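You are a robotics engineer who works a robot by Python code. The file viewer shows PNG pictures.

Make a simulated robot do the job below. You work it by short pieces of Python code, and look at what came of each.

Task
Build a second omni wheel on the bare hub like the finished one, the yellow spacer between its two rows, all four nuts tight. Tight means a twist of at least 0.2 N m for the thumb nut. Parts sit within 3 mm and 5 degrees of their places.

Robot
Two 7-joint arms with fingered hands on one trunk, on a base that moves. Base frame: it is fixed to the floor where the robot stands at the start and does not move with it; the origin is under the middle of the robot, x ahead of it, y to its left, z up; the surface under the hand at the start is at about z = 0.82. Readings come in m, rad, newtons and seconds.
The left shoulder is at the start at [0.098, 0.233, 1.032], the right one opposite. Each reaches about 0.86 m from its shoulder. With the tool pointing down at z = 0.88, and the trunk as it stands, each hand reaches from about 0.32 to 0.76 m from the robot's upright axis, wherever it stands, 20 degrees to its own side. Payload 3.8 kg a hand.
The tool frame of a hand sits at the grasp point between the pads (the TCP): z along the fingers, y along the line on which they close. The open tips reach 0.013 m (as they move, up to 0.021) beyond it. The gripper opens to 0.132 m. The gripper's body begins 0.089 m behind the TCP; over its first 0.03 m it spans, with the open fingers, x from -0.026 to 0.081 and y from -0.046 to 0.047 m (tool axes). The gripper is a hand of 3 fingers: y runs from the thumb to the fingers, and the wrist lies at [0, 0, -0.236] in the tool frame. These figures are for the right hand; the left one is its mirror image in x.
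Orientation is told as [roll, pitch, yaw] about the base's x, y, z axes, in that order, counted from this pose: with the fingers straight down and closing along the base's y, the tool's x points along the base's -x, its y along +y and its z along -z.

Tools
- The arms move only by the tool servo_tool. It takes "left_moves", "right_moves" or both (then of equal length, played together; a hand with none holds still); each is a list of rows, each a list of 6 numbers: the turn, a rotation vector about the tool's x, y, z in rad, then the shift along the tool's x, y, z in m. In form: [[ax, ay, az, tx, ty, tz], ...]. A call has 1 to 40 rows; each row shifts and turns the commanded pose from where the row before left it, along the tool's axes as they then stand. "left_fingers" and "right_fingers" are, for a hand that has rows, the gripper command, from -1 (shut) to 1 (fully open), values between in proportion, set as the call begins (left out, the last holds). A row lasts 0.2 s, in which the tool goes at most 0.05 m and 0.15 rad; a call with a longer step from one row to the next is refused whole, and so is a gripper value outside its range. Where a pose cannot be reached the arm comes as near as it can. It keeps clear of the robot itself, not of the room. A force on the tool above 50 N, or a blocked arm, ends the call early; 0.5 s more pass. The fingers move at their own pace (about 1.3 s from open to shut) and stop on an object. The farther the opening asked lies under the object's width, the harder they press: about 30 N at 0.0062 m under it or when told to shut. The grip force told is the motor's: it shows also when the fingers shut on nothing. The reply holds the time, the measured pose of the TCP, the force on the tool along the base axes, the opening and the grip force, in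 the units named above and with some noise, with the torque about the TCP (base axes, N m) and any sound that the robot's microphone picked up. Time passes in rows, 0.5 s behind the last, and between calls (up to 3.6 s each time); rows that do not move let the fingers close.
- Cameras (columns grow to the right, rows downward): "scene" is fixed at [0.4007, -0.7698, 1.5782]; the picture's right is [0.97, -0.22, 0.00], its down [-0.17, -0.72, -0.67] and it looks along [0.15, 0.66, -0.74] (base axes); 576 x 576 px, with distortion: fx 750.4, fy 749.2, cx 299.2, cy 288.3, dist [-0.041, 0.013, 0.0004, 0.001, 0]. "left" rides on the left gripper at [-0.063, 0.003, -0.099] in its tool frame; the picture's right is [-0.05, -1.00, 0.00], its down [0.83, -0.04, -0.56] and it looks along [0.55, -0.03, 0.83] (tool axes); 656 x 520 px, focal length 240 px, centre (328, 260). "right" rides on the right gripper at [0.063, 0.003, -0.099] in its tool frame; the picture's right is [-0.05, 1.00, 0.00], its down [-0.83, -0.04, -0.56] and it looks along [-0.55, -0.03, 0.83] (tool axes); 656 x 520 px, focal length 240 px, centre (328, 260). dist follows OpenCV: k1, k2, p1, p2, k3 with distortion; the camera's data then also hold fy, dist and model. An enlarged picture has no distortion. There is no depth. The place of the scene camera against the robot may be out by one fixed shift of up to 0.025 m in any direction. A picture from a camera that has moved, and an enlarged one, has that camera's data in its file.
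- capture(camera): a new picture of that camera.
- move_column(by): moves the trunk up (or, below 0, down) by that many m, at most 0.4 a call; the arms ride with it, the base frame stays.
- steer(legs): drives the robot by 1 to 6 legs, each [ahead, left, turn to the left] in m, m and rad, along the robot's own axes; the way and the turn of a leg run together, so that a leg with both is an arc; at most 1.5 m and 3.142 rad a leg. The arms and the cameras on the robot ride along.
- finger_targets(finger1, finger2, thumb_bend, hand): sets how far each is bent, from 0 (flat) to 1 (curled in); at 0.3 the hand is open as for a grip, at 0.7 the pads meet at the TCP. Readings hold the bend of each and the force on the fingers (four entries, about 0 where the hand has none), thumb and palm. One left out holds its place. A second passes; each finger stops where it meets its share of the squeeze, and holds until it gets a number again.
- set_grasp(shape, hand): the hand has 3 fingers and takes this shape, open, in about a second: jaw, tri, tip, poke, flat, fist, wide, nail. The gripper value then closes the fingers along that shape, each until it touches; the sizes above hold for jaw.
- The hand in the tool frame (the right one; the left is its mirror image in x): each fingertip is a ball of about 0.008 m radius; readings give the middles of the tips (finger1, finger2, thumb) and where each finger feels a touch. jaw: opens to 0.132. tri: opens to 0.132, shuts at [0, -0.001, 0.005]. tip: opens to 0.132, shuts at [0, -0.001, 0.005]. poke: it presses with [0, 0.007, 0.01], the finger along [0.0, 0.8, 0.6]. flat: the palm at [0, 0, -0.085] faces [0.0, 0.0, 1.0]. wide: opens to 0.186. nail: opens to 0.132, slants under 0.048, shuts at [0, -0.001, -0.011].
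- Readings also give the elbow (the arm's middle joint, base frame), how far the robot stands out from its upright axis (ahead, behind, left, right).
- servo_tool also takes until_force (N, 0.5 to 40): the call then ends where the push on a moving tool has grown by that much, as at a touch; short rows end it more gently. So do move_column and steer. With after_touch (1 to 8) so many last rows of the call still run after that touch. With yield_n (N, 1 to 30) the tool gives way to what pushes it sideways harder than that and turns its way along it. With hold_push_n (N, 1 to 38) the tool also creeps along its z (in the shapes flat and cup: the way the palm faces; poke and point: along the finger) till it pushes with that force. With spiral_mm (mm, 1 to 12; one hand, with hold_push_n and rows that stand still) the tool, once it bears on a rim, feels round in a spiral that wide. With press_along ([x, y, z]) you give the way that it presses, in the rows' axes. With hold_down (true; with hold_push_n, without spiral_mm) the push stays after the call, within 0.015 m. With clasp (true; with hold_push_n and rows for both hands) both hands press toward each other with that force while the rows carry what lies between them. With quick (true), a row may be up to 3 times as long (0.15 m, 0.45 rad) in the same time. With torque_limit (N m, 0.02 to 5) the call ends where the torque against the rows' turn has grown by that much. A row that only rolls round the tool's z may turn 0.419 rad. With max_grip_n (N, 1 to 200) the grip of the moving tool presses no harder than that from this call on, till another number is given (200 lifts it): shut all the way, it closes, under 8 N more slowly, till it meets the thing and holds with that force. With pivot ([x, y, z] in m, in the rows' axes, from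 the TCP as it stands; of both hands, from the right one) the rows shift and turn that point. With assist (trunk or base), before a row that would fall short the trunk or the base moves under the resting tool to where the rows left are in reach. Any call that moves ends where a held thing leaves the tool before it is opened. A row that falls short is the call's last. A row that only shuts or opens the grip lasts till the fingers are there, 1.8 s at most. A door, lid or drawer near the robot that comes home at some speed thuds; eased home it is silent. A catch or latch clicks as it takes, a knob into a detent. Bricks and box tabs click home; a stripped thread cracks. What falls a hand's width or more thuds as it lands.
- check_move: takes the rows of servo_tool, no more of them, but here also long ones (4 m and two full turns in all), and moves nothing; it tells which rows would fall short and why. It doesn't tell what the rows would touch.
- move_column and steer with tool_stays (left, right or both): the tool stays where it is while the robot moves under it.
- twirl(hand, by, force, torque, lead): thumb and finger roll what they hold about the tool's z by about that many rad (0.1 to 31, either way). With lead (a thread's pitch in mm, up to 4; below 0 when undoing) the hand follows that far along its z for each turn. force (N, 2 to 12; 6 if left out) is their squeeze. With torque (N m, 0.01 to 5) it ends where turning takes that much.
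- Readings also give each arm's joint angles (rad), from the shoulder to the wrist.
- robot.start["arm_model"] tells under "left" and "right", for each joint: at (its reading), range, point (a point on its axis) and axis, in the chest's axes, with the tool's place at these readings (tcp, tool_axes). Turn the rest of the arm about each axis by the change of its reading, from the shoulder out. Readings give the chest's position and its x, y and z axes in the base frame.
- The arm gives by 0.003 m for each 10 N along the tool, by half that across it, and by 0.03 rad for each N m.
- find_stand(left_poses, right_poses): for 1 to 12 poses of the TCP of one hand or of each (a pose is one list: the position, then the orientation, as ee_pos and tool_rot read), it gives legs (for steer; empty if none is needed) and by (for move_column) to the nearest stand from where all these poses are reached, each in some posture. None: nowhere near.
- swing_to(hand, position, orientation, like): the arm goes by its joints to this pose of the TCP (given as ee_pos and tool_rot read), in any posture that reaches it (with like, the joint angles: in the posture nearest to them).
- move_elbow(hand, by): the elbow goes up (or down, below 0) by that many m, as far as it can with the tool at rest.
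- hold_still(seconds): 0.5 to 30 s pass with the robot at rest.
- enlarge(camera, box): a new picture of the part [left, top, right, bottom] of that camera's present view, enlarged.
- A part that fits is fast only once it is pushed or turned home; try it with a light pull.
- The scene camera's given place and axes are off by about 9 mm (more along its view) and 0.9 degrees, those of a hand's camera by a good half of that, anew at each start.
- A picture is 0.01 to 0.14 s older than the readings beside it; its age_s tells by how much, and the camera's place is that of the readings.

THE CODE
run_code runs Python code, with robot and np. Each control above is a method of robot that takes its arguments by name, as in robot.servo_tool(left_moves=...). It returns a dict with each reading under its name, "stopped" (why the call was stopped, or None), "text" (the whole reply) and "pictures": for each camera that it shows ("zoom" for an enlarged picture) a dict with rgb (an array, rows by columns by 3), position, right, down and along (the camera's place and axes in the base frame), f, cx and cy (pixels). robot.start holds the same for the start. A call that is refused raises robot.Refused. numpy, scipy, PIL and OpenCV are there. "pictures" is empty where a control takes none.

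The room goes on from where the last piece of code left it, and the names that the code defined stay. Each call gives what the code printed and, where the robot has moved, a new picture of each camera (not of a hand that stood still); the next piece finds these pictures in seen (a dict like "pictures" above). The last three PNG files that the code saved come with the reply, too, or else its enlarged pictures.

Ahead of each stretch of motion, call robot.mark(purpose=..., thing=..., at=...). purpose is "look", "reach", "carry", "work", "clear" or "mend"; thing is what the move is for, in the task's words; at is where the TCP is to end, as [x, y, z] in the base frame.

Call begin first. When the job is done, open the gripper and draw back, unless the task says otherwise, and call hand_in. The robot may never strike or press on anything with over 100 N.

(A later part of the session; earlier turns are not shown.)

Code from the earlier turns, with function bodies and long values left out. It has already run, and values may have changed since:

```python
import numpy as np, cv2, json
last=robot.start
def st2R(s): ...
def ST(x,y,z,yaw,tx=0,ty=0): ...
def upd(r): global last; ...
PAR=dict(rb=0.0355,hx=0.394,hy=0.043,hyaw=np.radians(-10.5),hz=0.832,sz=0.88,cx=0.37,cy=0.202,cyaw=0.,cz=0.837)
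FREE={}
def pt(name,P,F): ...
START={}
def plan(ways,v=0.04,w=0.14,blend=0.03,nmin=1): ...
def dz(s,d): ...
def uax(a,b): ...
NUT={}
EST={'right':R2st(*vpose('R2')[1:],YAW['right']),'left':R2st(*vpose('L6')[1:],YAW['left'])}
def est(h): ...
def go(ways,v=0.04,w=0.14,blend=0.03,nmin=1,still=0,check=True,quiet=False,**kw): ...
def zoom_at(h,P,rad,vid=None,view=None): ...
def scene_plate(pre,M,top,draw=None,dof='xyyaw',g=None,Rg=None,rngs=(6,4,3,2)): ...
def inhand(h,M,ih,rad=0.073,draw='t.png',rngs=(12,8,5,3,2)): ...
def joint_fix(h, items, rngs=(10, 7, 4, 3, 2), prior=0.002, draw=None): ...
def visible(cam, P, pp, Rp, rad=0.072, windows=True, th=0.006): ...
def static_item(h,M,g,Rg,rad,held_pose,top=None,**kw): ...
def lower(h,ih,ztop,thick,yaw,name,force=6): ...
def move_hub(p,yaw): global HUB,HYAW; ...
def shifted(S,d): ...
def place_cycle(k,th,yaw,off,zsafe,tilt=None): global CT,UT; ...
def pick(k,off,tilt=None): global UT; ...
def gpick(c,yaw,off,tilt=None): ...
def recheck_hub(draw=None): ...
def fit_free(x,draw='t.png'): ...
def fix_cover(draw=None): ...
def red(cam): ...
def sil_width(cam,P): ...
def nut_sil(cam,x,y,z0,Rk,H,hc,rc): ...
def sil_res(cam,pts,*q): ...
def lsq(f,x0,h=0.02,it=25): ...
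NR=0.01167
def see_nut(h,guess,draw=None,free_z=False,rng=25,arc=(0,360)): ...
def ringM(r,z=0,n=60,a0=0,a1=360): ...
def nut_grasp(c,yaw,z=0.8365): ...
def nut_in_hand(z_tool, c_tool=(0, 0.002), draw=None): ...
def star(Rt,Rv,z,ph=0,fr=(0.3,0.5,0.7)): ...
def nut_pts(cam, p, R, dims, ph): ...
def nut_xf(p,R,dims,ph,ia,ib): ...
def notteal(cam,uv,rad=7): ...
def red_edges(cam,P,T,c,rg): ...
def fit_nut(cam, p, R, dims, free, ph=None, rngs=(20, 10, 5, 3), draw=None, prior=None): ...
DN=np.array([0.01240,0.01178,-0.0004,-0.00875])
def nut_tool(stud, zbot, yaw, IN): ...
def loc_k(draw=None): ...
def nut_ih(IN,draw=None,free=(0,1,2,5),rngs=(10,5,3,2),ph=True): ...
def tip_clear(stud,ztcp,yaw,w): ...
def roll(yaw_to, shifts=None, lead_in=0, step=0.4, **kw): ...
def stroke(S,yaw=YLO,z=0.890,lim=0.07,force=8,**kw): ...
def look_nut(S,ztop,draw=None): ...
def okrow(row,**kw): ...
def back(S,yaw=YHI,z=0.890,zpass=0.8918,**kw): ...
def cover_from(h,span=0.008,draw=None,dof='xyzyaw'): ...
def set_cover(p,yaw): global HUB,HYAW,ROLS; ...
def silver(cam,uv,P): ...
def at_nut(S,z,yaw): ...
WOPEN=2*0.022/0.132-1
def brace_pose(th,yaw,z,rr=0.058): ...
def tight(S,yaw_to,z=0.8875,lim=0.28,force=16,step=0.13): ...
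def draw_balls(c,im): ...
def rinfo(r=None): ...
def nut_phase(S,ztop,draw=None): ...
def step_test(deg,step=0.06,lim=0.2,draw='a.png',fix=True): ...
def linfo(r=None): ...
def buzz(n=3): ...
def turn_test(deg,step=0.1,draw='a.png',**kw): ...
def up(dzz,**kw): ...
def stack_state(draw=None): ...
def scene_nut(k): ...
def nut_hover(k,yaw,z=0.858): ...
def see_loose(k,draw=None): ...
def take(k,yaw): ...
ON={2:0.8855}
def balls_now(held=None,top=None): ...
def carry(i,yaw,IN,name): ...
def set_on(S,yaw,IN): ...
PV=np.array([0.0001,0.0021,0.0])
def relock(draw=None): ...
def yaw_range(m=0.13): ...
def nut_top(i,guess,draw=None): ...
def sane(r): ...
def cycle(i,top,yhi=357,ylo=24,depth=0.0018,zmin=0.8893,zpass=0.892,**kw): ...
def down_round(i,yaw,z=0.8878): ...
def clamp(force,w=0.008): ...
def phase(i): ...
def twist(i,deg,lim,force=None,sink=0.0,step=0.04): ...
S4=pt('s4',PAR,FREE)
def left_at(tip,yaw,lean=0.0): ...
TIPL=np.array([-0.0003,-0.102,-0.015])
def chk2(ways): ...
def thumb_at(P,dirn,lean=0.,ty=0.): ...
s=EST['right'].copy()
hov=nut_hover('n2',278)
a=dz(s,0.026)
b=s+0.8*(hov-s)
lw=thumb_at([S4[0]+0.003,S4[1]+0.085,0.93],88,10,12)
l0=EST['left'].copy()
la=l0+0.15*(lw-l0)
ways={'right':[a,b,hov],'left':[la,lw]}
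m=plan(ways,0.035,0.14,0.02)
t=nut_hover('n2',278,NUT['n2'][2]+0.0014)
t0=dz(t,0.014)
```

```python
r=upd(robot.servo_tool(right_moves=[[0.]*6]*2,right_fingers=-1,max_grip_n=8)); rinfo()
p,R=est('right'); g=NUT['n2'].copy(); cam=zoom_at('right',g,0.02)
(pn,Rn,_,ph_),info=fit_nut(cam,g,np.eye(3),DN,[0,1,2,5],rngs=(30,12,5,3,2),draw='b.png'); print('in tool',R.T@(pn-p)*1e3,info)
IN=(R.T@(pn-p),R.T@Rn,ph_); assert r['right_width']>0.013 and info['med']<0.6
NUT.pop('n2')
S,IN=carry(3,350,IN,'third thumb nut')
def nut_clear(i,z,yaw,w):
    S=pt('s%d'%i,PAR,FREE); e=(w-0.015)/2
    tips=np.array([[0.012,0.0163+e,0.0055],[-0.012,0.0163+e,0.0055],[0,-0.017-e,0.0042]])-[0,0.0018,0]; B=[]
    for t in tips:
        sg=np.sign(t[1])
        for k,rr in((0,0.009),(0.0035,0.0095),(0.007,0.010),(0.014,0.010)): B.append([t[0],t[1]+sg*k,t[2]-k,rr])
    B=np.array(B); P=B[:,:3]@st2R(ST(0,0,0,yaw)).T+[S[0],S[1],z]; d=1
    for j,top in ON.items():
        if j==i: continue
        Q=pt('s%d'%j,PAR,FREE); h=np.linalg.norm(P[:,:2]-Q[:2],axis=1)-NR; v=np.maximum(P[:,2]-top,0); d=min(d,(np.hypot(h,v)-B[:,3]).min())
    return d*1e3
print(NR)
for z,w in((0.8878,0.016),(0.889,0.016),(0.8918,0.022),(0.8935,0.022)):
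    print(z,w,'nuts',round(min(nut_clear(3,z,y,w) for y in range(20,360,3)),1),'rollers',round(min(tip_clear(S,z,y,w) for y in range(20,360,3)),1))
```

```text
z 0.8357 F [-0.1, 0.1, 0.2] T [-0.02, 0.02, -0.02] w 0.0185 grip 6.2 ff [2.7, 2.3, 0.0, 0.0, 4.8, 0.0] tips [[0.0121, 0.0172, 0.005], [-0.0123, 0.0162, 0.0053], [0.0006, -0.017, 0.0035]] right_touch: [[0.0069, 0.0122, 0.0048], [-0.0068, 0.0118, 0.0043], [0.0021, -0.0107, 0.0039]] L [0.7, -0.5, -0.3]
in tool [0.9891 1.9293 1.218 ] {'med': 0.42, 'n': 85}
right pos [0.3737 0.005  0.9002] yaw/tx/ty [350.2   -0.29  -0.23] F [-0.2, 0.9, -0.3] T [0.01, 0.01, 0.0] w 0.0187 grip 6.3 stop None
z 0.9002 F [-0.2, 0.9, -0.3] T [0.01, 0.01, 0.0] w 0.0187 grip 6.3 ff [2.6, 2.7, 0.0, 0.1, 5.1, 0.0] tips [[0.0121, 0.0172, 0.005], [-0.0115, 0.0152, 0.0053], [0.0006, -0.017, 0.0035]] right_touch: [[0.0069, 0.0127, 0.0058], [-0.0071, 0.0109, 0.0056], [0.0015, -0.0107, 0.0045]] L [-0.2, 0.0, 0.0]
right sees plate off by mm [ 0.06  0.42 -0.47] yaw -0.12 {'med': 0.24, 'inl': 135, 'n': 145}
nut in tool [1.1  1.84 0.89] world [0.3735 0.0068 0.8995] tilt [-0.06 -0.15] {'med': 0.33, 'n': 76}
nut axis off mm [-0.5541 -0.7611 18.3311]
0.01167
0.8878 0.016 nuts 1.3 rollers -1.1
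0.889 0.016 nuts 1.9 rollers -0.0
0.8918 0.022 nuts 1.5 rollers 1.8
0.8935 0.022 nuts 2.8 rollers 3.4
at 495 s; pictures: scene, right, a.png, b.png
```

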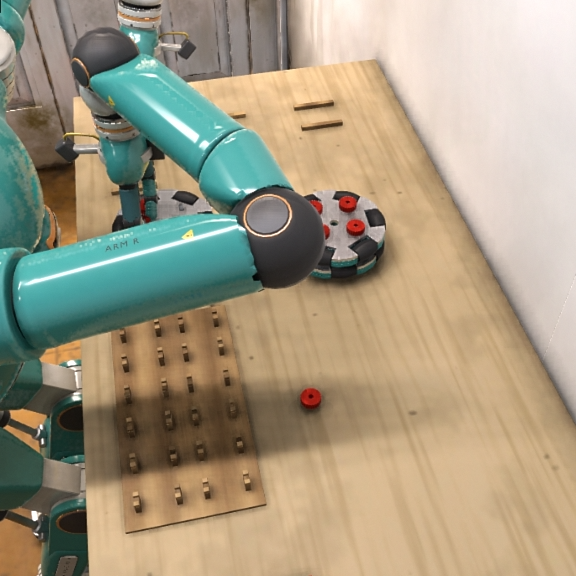

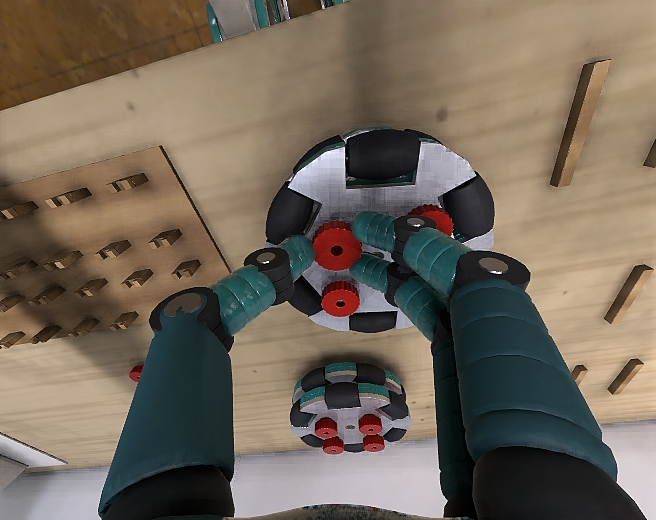

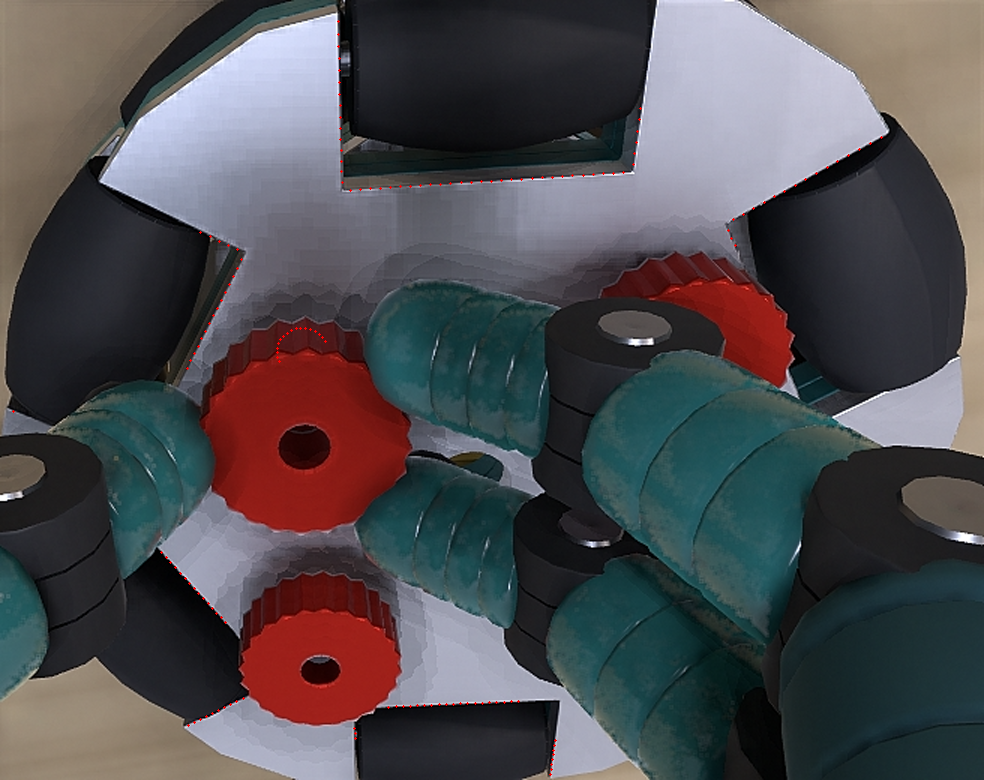

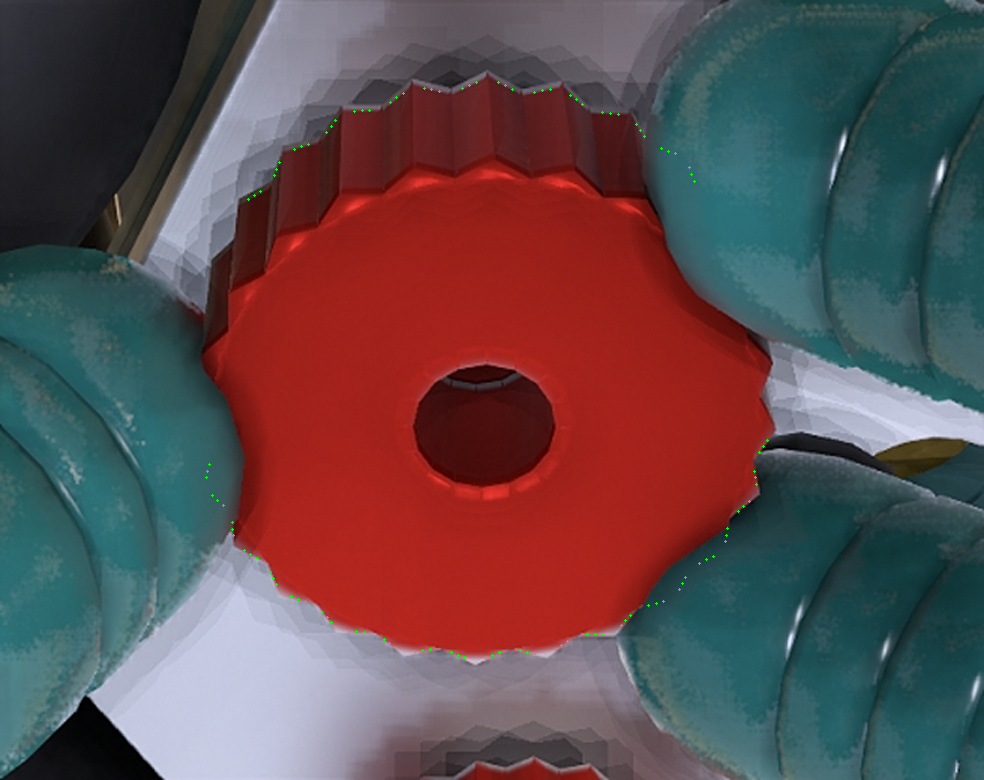

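```python
IN=set_on(S,350,IN); print(EST['right'])
```

```text
right pos [0.3741 0.0054 0.8907] yaw/tx/ty [350.03   0.23   0.  ] F [-1.6, -0.9, -0.3] T [0.01, -0.03, 0.0] w 0.017 grip 5.4 stop stopped in row 9 (right hand): the force on the tool changed by as much as was asked; the commanded pose now lies on the row's line, as far along as the tool got
z 0.8907 F [-1.6, -0.9, -0.3] T [0.01, -0.03, 0.0] w 0.017 grip 5.4 ff [2.6, 1.6, 0.1, 0.1, 4.1, 0.1] tips [[0.0118, 0.0156, 0.0051], [-0.012, 0.0132, 0.005], [0.0001, -0.0153, 0.0028]] right_touch: [[0.0083, 0.0122, 0.0053], [-0.0075, 0.0097, 0.0044], [0.0003, -0.0101, 0.0027]] L [-0.4, 0.1, -0.5]
right sees plate off by mm [-0.54  0.04 -0.68] yaw -0.26 {'med': 0.22, 'inl': 124, 'n': 141}
nut in tool [1.52 1.79 1.25] world [0.374  0.0074 0.8901] tilt [0.08 0.32] {'med': 0.27, 'n': 68}
nut top off mm [-0.0867 -0.2191  9.0066]
[ 0.3752  0.0054  0.8914  6.1136  0.004  -0.    ]
at 498 s; pictures: scene, right, a.png
```

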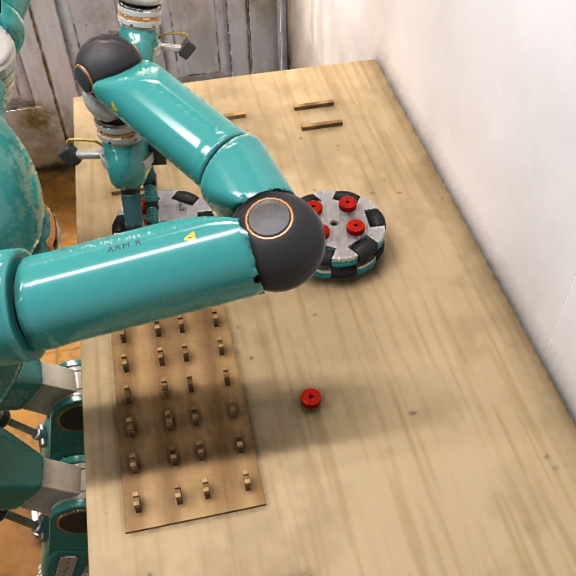

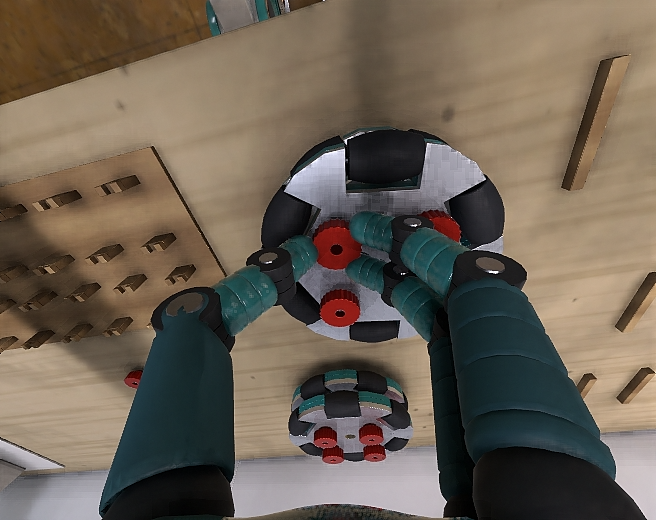

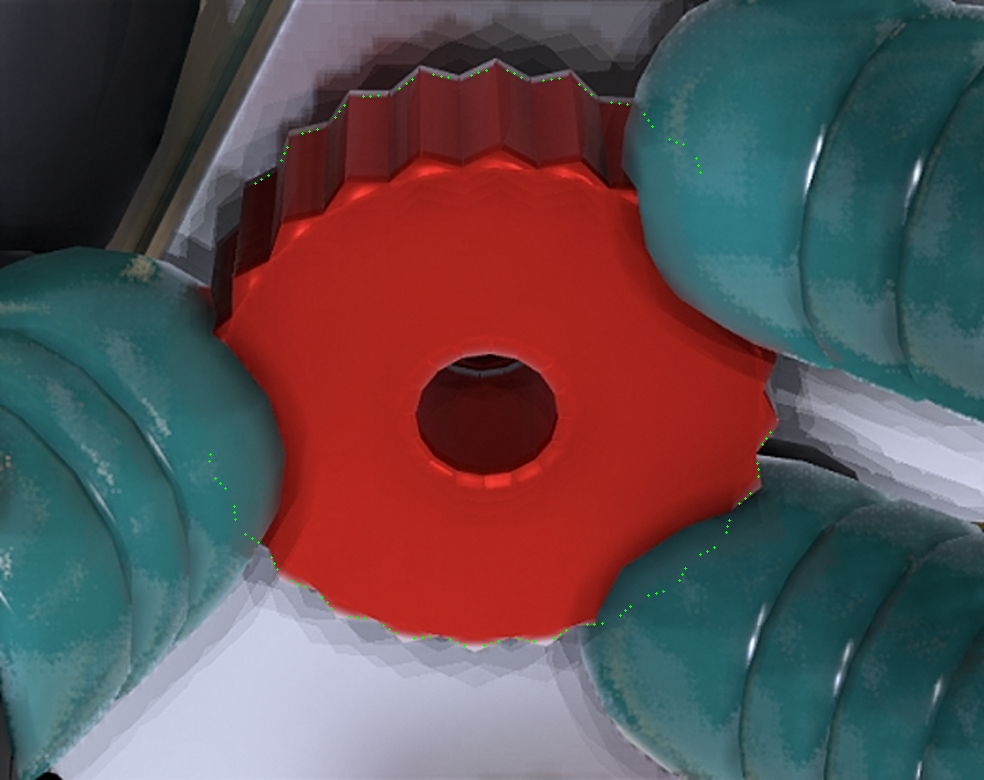

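```python
ON[3]=0.8901
print(yaw_range())
S=pt('s3',PAR,FREE)
rows=[[0,0,0.38,0,0,0]]*15
print(robot.check_move(right_moves=rows)['text'].split('\n')[0])
robot.mark(purpose='work',thing='third thumb nut',at=[float(S[0]),float(S[1]),0.888])
r=stroke(S,yaw=26,z=0.8904)
if not r['stopped']: sane(r)
relock(); pn=nut_top(3,0.8892,'a.png'); top=pn[2]
```

```text
(np.float64(28.111836595714344), np.float64(373.2043166030092))
every row is in reach
yaw 25.1 dt 3.5 F [2.5, 1.1, 0.0] T [0.03, -0.02, 0.0] w 0.016 ff [3.7, 4.4, 0.1, 0.0, 5.7, 0.0] L [-1.0, 0.2, 0.2] | None | []
  wheel off mm [-0.2  0.2  0.1] yaw 79.8 {'med': 0.17, 'inl': 162, 'n': 169}
  nut off mm [-0.1  -0.47] top 0.8891 phase to hub 2.0 in tool [0.9 2.4 1.4] {'med': 0.25, 'n': 67}
at 501 s; pictures: scene, right, a.png
```

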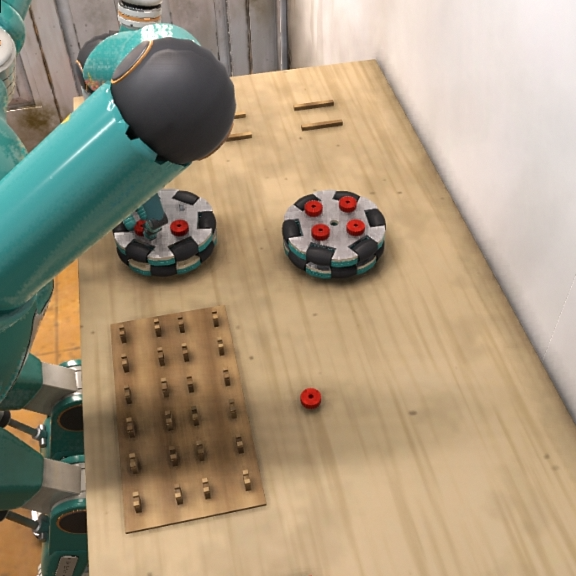

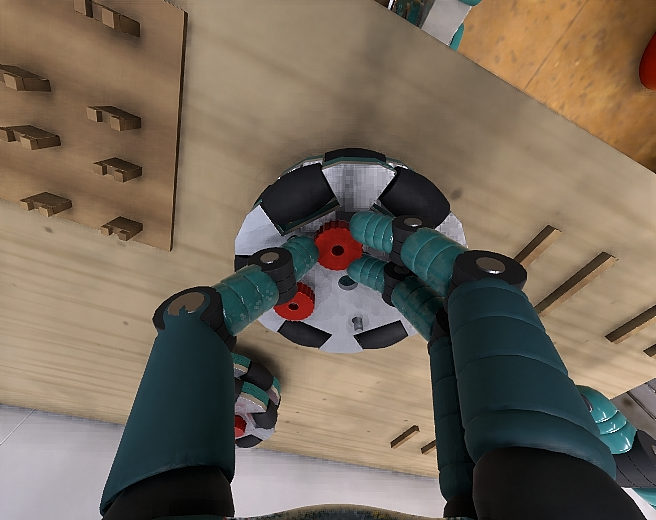

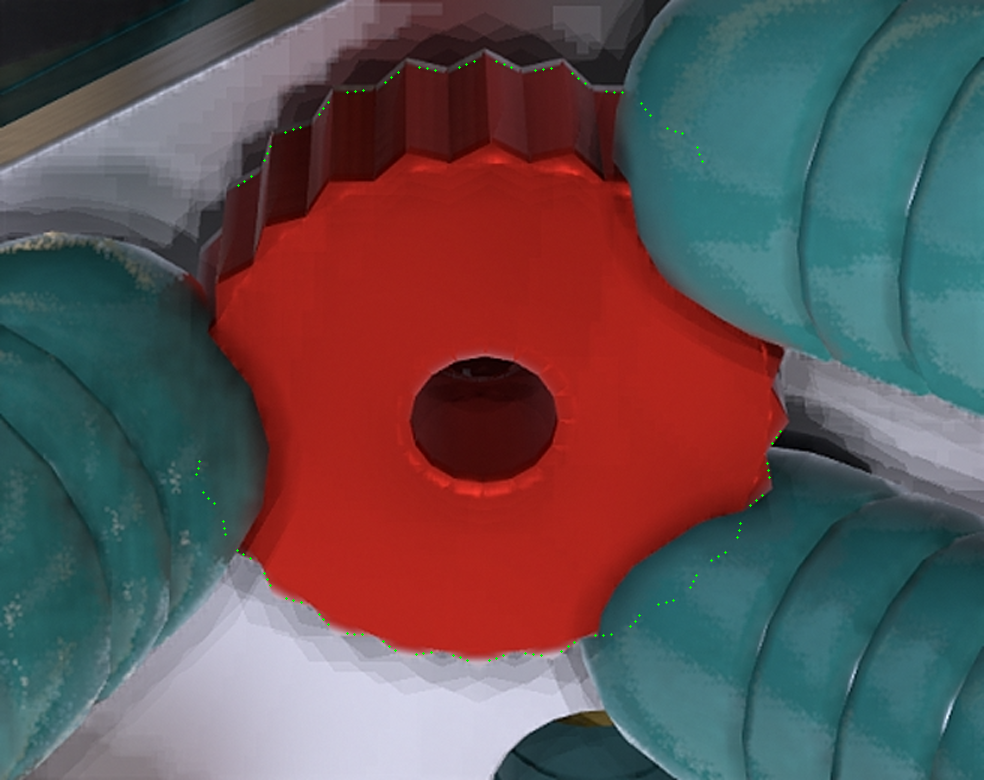

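```python
r,top=cycle(3,top,yhi=366,ylo=27,zpass=0.8928)
r,top=cycle(3,top,yhi=366,ylo=27,zpass=0.8928)
S=pt('s3',PAR,FREE)
for z,w in((0.8883,0.016),(0.8883,0.022)):
    print(z,w,[(y,round(float(tip_clear(S,z,y,w)),1),round(float(nut_clear(3,z,y,w)),1)) for y in range(370,20,-10)])
```

```text
yaw 366.9 dt 4.1 F [0.1, -0.1, -0.4] T [-0.02, -0.04, -0.02] w 0.021 ff [0.1, 1.0, 0.0, 0.1, 0.6, 0.0] L [0.4, 0.0, 0.8] | None | []
  wheel off mm [ 0.9  0.2 -0.2] yaw 80.0 {'med': 0.17, 'inl': 143, 'n': 150}
yaw 26.4 dt 3.7 F [-5.2, -0.7, 1.2] T [-0.02, 0.03, 0.02] w 0.0194 ff [5.7, 3.5, 0.1, 0.1, 4.9, 0.0] L [0.5, 0.1, 0.0] | None | []
  wheel off mm [1.1 1.1 0.9] yaw 78.7 {'med': 0.19, 'inl': 183, 'n': 201}
  nut off mm [-0.05 -0.45] top 0.888 phase to hub 1.7 in tool [-1.2  2.1  0.8] {'med': 0.29, 'n': 74}
yaw 366.4 dt 3.5 F [0.0, 0.0, 0.2] T [0.0, 0.02, -0.03] w 0.0222 ff [2.0, 0.1, 0.1, 0.0, 1.7, 0.0] L [0.4, 0.0, 0.5] | None | []
  wheel off mm [-1.4  0.8 -0.7] yaw 78.9 {'med': 0.22, 'inl': 146, 'n': 151}
yaw 26.5 dt 3.9 F [2.9, 0.9, 0.1] T [-0.01, 0.01, 0.04] w 0.0177 ff [3.5, 4.5, 0.1, 0.0, 6.8, 0.1] L [0.4, 0.3, 1.3] | None | []
  wheel off mm [-0.4 -0.4 -0.2] yaw 78.6 {'med': 0.14, 'inl': 186, 'n': 190}
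  nut off mm [-0.09 -0.45] top 0.8875 phase to hub 6.5 in tool [1.4 1.6 1.9] {'med': 0.27, 'n': 73}
0.8883 0.016 [(370, 4.4, 2.6), (360, 2.7, 3.5), (350, 1.5, 5.6), (340, 0.8, 3.9), (330, 0.5, 2.9), (320, 0.6, 2.3), (310, 1.1, 3.0), (300, 1.9, 3.3), (290, 2.8, 2.2), (280, 4.1, 2.4), (270, 6.0, 3.1), (260, 8.2, 5.2), (250, 7.5, 3.5), (240, 5.8, 2.4), (230, 3.6, 2.1), (220, 1.9, 2.8), (210, 0.6, 4.9), (200, -0.3, 8.0), (190, -0.6, 5.0), (180, -0.6, 2.7), (170, -0.2, 1.8), (160, 0.7, 2.3), (150, 1.5, 4.3), (140, 1.5, 7.4), (130, 0.3, 11.2), (120, -0.4, 12.3), (110, -0.7, 8.2), (100, -0.5, 4.9), (90, 0.0, 2.5), (80, 1.0, 1.5), (70, 1.8, 2.1), (60, 3.3, 4.1), (50, 5.3, 7.2), (40, 7.4, 5.8), (30, 6.6, 3.4)]
0.8883 0.022 [(370, 3.5, 0.0), (360, 1.7, 1.6), (350, 0.5, 4.0), (340, -0.3, 2.3), (330, -0.5, 0.3), (320, -0.4, -0.1), (310, 0.2, 1.3), (300, 1.1, 1.8), (290, 1.9, -0.1), (280, 3.5, -0.2), (270, 5.7, 1.4), (260, 6.7, 3.6), (250, 5.6, 2.1), (240, 5.4, 0.1), (230, 4.1, -0.3), (220, 1.9, 1.1), (210, 0.3, 4.0), (200, -0.8, 7.1), (190, -1.4, 3.2), (180, -1.6, 0.4), (170, -1.3, -0.7), (160, -0.6, -0.1), (150, 0.3, 2.2), (140, -0.1, 5.9), (130, -1.1, 10.3), (120, -1.5, 11.5), (110, -1.5, 6.9), (100, -1.1, 3.0), (90, -0.4, 0.2), (80, 0.5, -1.0), (70, 1.8, -0.3), (60, 3.9, 2.0), (50, 6.4, 5.7), (40, 5.3, 5.1), (30, 4.8, 2.0)]
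at 516 s; pictures: scene, a.png
```

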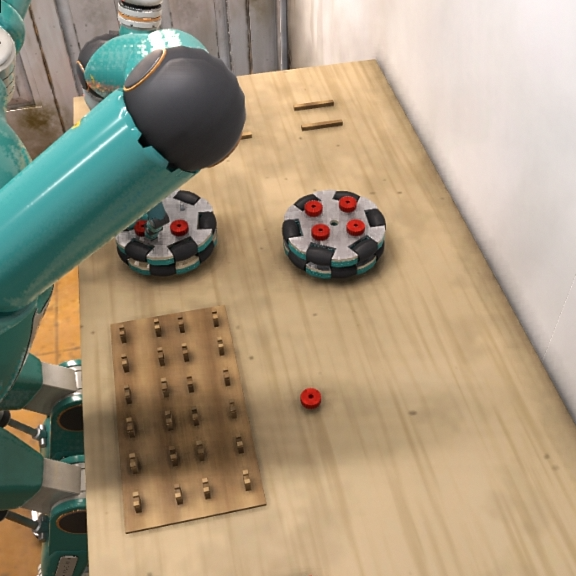

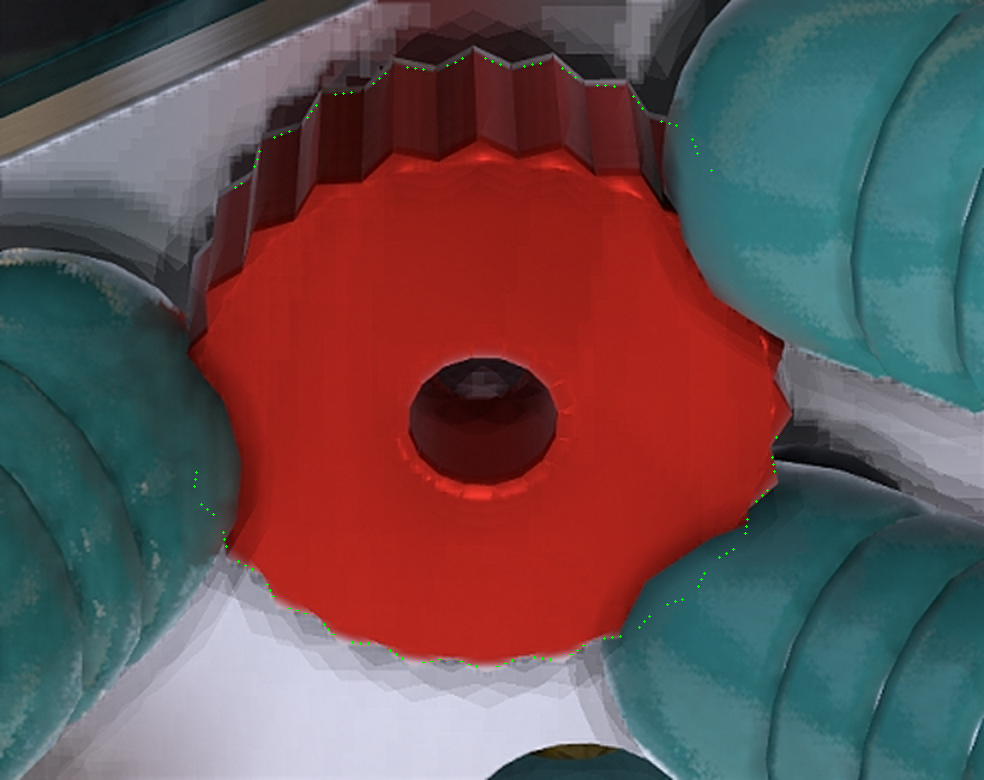

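```python
r,top=cycle(3,top,yhi=368,ylo=26,zpass=0.8925,zmin=0.889,depth=0.0015)
```

```text
yaw 368.4 dt 4.1 F [1.9, 1.8, 0.2] T [0.02, -0.02, -0.04] w 0.0205 ff [0.2, 2.2, 0.0, 0.0, 0.1, 0.0] L [0.0, -0.3, -0.3] | None | []
  wheel off mm [0.3 0.8 0.9] yaw 78.5 {'med': 0.16, 'inl': 139, 'n': 147}
yaw 25.9 dt 3.6 F [-2.1, -1.1, 0.1] T [-0.04, 0.0, 0.04] w 0.0166 ff [4.1, 4.4, 0.0, 0.0, 6.2, 0.1] L [0.5, -1.3, -0.8] | None | []
  wheel off mm [0.9 1.  0.6] yaw 77.1 {'med': 0.22, 'inl': 182, 'n': 201}
  nut off mm [ 0.02 -0.46] top 0.8863 phase to hub 1.6 in tool [-1.2  2.7  1.9] {'med': 0.32, 'n': 72}
at 524 s; pictures: scene, a.png
```

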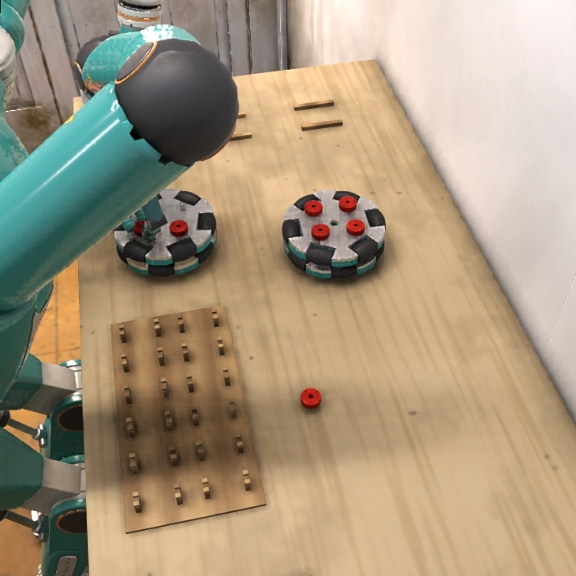

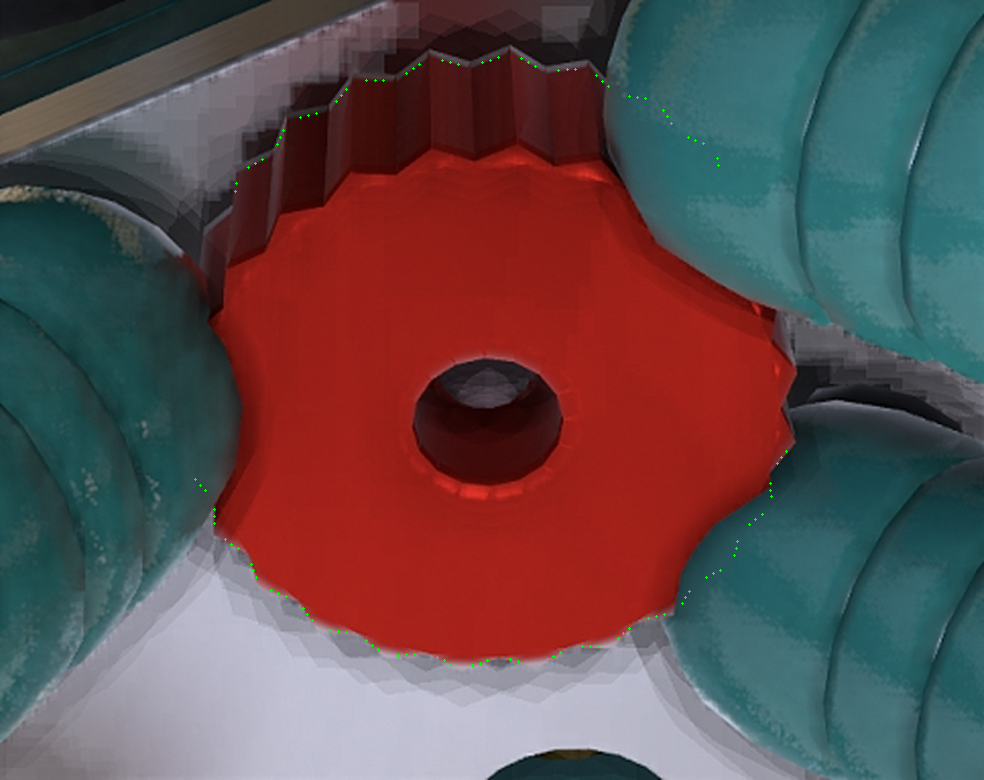

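```python
S=pt('s3',PAR,FREE)
back(S,yaw=360,z=0.8885,zpass=0.8925); relock(); S=pt('s3',PAR,FREE); print(EST['right'])
r=clamp(11); sane(r)
p,R=est('right'); c=p+R@PV; e=np.array([S[0],S[1],0.8883])-c; print(e*1e3)
r=roll(205,lambda u:e*u,step=0.17,torque_limit=0.09); rinfo(); relock(); nut_top(3,0.8857,'a.png')
```

```text
yaw 360.5 dt 4.1 F [0.8, -0.2, 0.4] T [0.05, -0.02, -0.01] w 0.0206 ff [0.0, 0.1, 0.0, 0.0, 0.2, 0.0] L [0.0, 0.8, -0.3] | None | []
  wheel off mm [-1.1  0.3 -0.1] yaw 77.5 {'med': 0.29, 'inl': 132, 'n': 145}
[ 0.3739  0.009   0.889   6.2912  0.001  -0.001 ]
z 0.8893 F [-0.7, 0.0, -0.5] T [0.03, -0.01, 0.02] w 0.016 grip 11.2 ff [5.0, 4.8, 0.1, 0.0, 10.5, 0.1] tips [[0.012, 0.0167, 0.0043], [-0.0122, 0.0148, 0.0051], [0.0004, -0.017, 0.0039]] right_touch: [[0.0069, 0.012, 0.005], [-0.0079, 0.0112, 0.0052], [-0.0003, -0.0104, 0.0042]] L [0.2, 0.0, -0.1]
[-0.7087  0.0229 -0.7234]
yaw 204.3 dt 3.6 F [-2.6, -0.6, 1.3] T [-0.01, -0.02, 0.03] w 0.0147 ff [5.8, 5.9, 0.2, 0.1, 10.1, 0.0] L [-1.0, 0.0, -0.8] | None | []
z 0.8889 F [-2.6, -0.6, 1.3] T [-0.01, -0.02, 0.03] w 0.0147 grip 10.7 ff [5.8, 5.9, 0.2, 0.1, 10.1, 0.0] tips [[0.0122, 0.0162, 0.0054], [-0.0127, 0.015, 0.006], [0.0004, -0.017, 0.0039]] right_touch: [[0.008, 0.0123, 0.0052], [-0.0081, 0.0104, 0.0061], [-0.0011, -0.0099, 0.0047]] L [-1.0, 0.0, -0.8]
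  wheel off mm [-0.2 -0.2 -1. ] yaw 76.7 {'med': 0.32, 'inl': 191, 'n': 212}
  nut off mm [-0.17 -0.5 ] top 0.8852 phase to hub 14.6 in tool [-0.3  1.8  4.3] {'med': 0.88, 'n': 76}
at 533 s; pictures: scene, right, a.png
```

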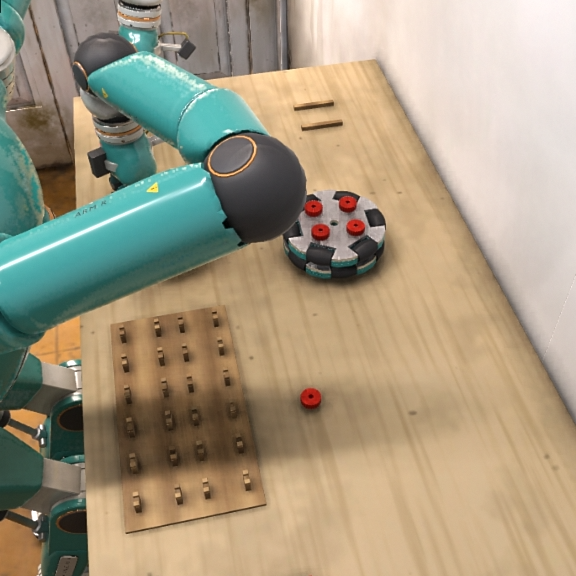

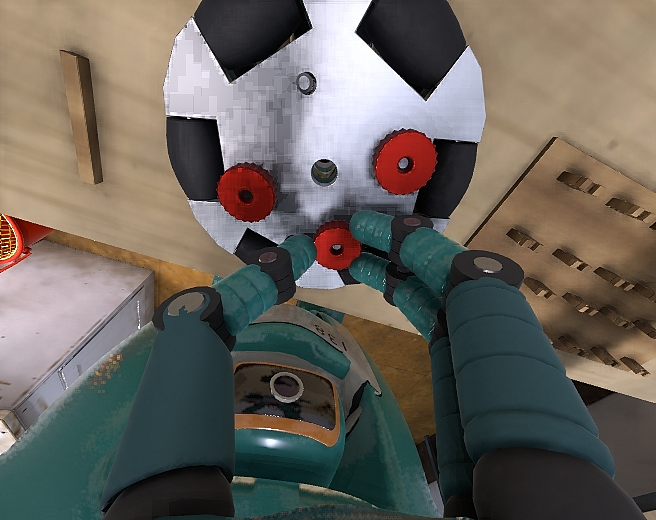

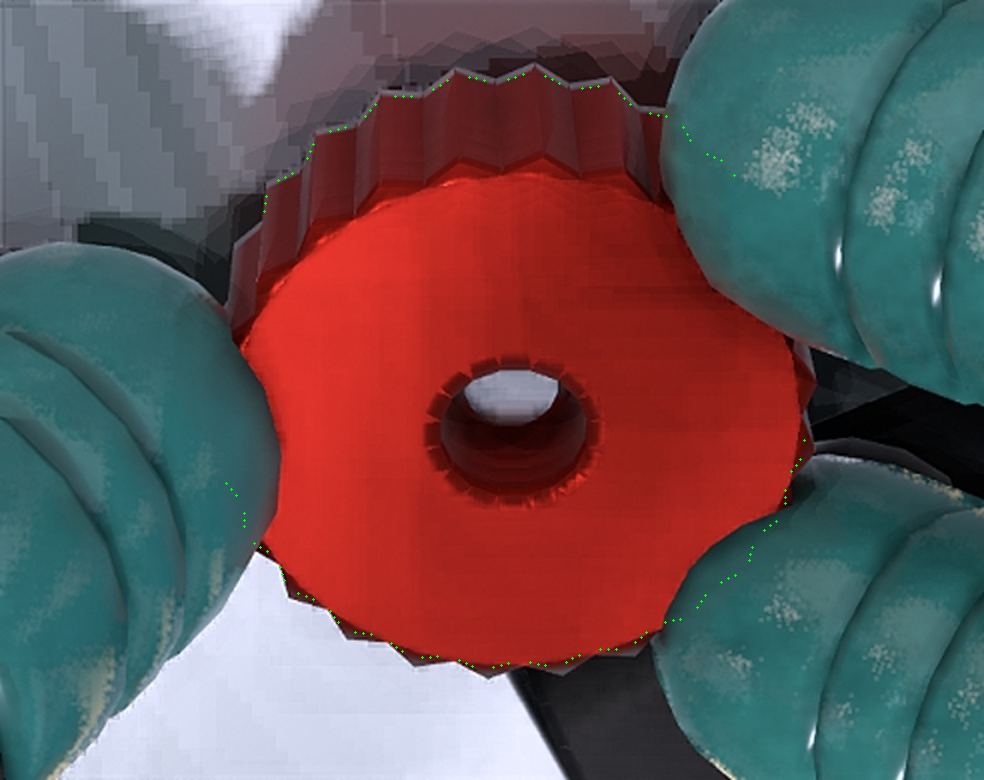

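```python
print(last['time'], EST['right'], np.degrees(EST['right'][3]), last['right_width'], ON, np.degrees(PAR['hyaw']))
S=pt('s3',PAR,FREE); p,R=est('right'); print('pivot off',(p+R@PV-S)*1e3)
for z in (EST['right'][2],0.8889):
    print(round(z,4),[(y,round(float(tip_clear(S,z,y,0.015)),1)) for y in range(205,100,-10)])
```

```text
532.7 [ 0.3721  0.0128  0.8895  3.5662 -0.009  -0.    ] 204.32736706295535 0.0147 {2: 0.8855, 4: np.float64(0.8850406516233292), 3: np.float64(0.8852237922293521)} -13.289999999999987
pivot off [ 0.3447 -0.5432  8.363 ]
0.8895 [(205, 1.4), (195, 0.7), (185, 0.5), (175, 0.7), (165, 1.3), (155, 2.3), (145, 3.1), (135, 2.3), (125, 1.3), (115, 0.7), (105, 0.5)]
0.8889 [(205, 0.9), (195, 0.2), (185, 0.0), (175, 0.2), (165, 0.8), (155, 1.8), (145, 2.7), (135, 1.8), (125, 0.8), (115, 0.2), (105, 0.0)]
at 533 s; pictures: none, as the robot has not moved
```

```python
robot.mark(purpose='work',thing='third thumb nut',at=[float(S[0]),float(S[1]),0.889])
r=roll(125,lambda u:np.array([0,0,-0.0003*u]),step=0.12,torque_limit=0.09); rinfo(); relock(); nut_top(3,0.8857,'a.png')
```

```text
yaw 125.3 dt 3.3 F [-2.2, -0.1, -1.1] T [-0.02, 0.0, 0.03] w 0.0142 ff [6.4, 5.7, 0.0, 0.0, 8.6, 0.0] L [0.3, 0.0, 0.7] | None | []
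z 0.889 F [-2.2, -0.1, -1.1] T [-0.02, 0.0, 0.03] w 0.0142 grip 10.9 ff [6.4, 5.7, 0.0, 0.0, 8.6, 0.0] tips [[0.0122, 0.0162, 0.0054], [-0.0116, 0.0163, 0.0062], [0.0004, -0.017, 0.0039]] right_touch: [[0.0079, 0.0117, 0.0061], [-0.0083, 0.0109, 0.006], [-0.0014, -0.0105, 0.0053]] L [0.3, 0.0, 0.7]
  wheel off mm [-0.2 -0.  -0.7] yaw 76.9 {'med': 0.25, 'inl': 204, 'n': 230}
  nut off mm [ 0.27 -0.79] top 0.8861 phase to hub 11.2 in tool [0.1 2.  3.8] {'med': 0.41, 'n': 76}
at 536 s; pictures: scene, right, a.png
```

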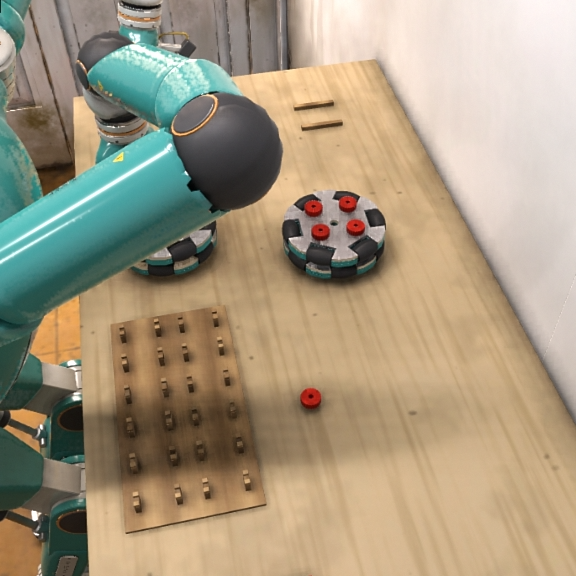

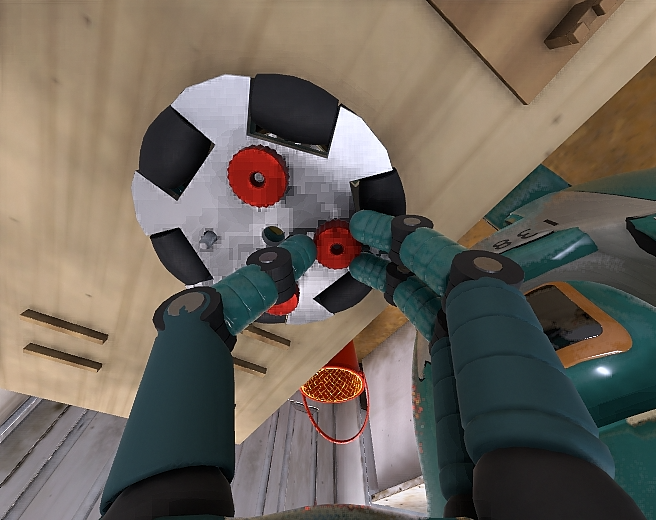

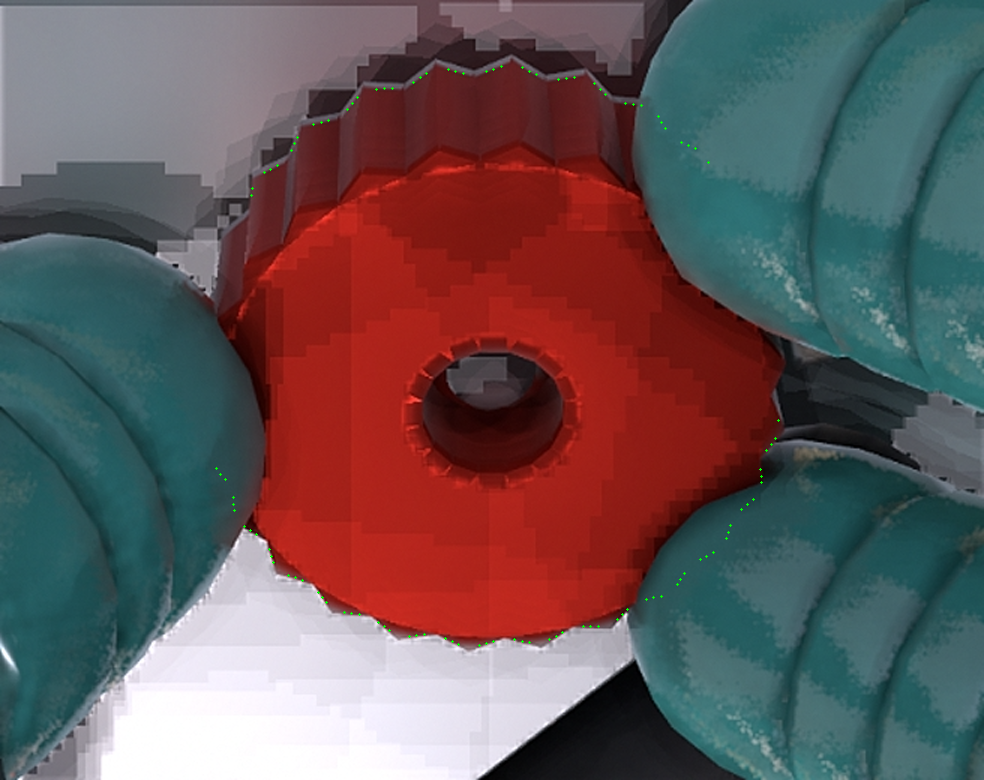

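```python
r=roll(30,lambda u:np.array([0,0,-0.0004*u]),step=0.14,torque_limit=0.09); rinfo(); relock(); nut_top(3,0.8857,'a.png')
```

```text
yaw 44.4 dt 6.8 F [-0.2, -0.7, 0.1] T [-0.02, -0.04, 0.06] w 0.0152 ff [7.4, 5.2, 0.0, 0.0, 10.4, 0.1] L [-0.4, 0.4, -0.3] | stopped in row 11 (right hand): the torque grew by the amount asked; the commanded pose is now the measured one | []
z 0.89 F [-0.2, -0.7, 0.1] T [-0.02, -0.04, 0.06] w 0.0152 grip 11.1 ff [7.4, 5.2, 0.0, 0.0, 10.4, 0.1] tips [[0.0121, 0.0167, 0.0049], [-0.0123, 0.0155, 0.0048], [0.0, -0.0159, 0.0039]] right_touch: [[0.009, 0.0108, 0.0065], [-0.0085, 0.0112, 0.0061], [-0.0003, -0.01, 0.0054]] L [-0.4, 0.4, -0.3]
  wheel off mm [-0.2  0.2 -0.2] yaw 76.3 {'med': 0.2, 'inl': 202, 'n': 211}
  nut off mm [ 0.09 -1.2 ] top 0.8858 phase to hub 12.3 in tool [0.4 2.1 4. ] {'med': 0.27, 'n': 75}
at 543 s; pictures: scene, right, a.png
```

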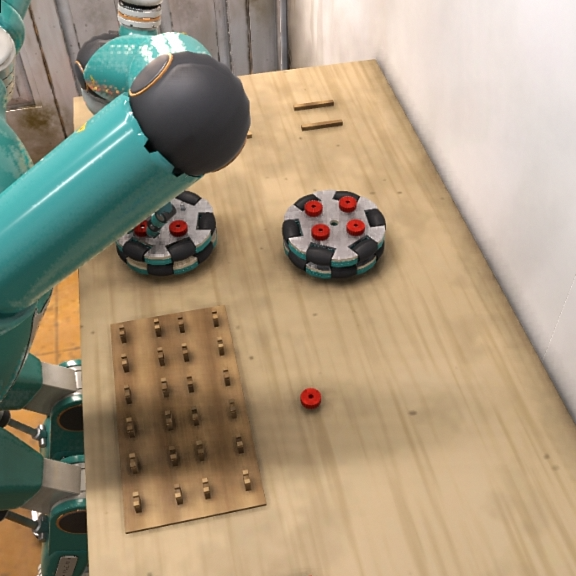

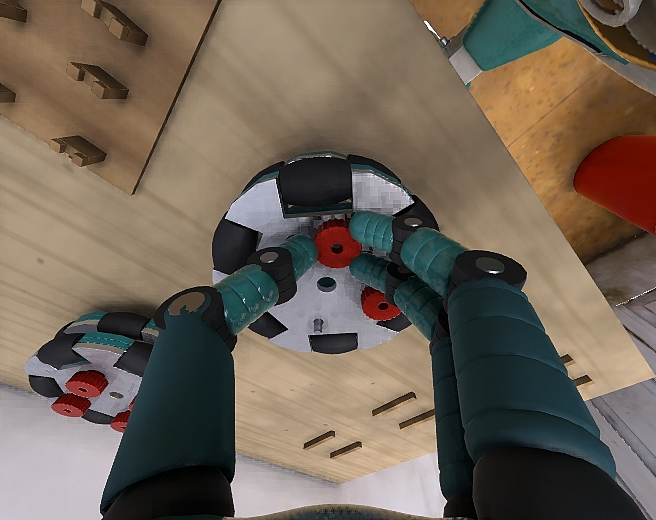

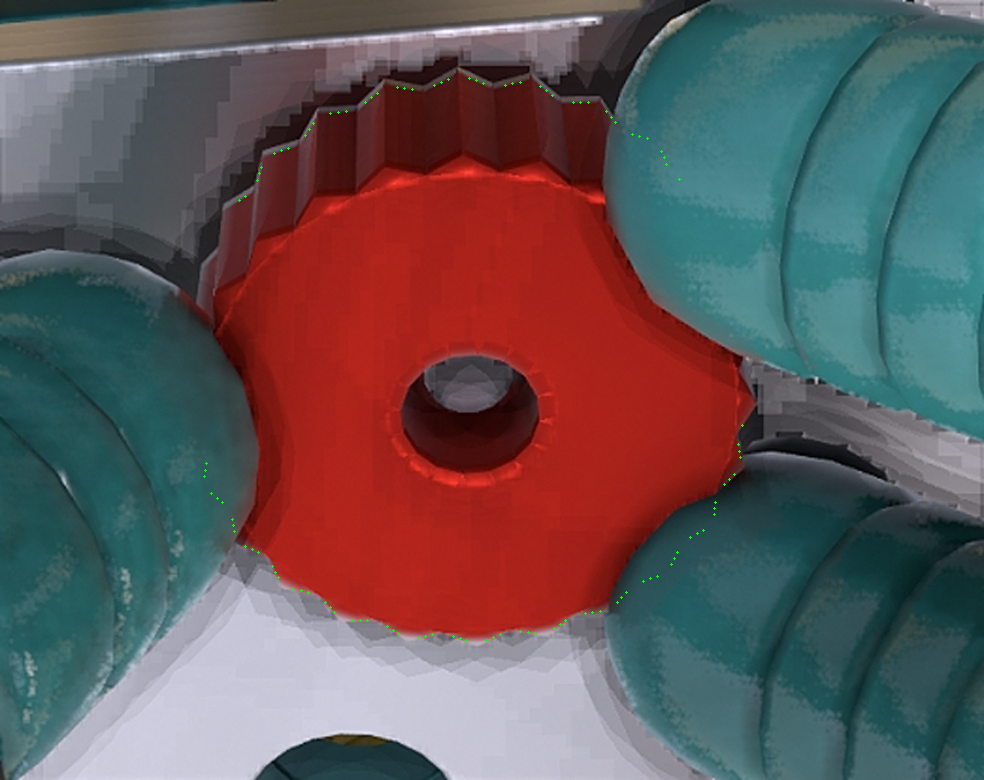

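```python
SEAT={3:12.3}; ON[3]=0.8857; ON[4]=0.8855
s=EST['right'].copy(); hov=nut_hover('n3',278)
a=dz(s,0.026); a[3]+=0.03; b=s+0.8*(hov-s); b[2]=0.915; b[3]=s[3]+0.88*(hov[3]-s[3])
ways={'right':[a,b,hov]}
START['right']=s.copy(); m=plan(ways,0.035,0.145,0.02); t=robot.check_move(**m)['text']; print(len(m['right_moves']),t); assert t.startswith('every')
robot.mark(purpose='clear',thing='third thumb nut',at=[float(x) for x in a[:3]])
r=upd(robot.servo_tool(right_moves=[[0.]*6],right_fingers=WOPEN)); rinfo()
robot.mark(purpose='reach',thing='fourth thumb nut',at=[float(x) for x in dz(hov,-0.023)[:3]])
r=go(ways,v=0.035,w=0.145,blend=0.02,right_fingers=2*0.030/0.132-1); rinfo()
see_loose('n3','a.png')
```

```text
31 every row is in reach
right fingertips at the last pose, as now bent (base frame): [[0.547, -0.258, 0.853], [0.551, -0.282, 0.853], [0.517, -0.275, 0.854]]
z 0.8887 F [0.1, -1.1, 0.1] T [0.02, 0.03, -0.01] w 0.0206 grip 0.0 ff [0.0, 0.1, 0.0, 0.1, 0.1, 0.0] tips [[0.0126, 0.0195, 0.0049], [-0.0124, 0.0191, 0.0053], [-0.0005, -0.0199, 0.0042]]  L [0.0, 0.2, -0.6]
right pos [ 0.532  -0.2739  0.8582] yaw/tx/ty [278.12   0.17  -0.06] F [-0.8, 0.4, 0.0] T [0.0, 0.03, -0.02] w 0.0284 grip 0.0 stop None
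z 0.8582 F [-0.8, 0.4, 0.0] T [0.0, 0.03, -0.02] w 0.0284 grip 0.0 ff [0.1, 0.0, 0.0, 0.1, 0.1, 0.0] tips [[0.0122, 0.023, 0.0046], [-0.0123, 0.0231, 0.0064], [0.0005, -0.0244, 0.0038]]  L [-0.4, 0.4, 0.1]
n3 seen off mm [ 0.77 -0.05  0.93] {'med': 0.3, 'n': 113}
at 551 s; pictures: scene, right, a.png
```

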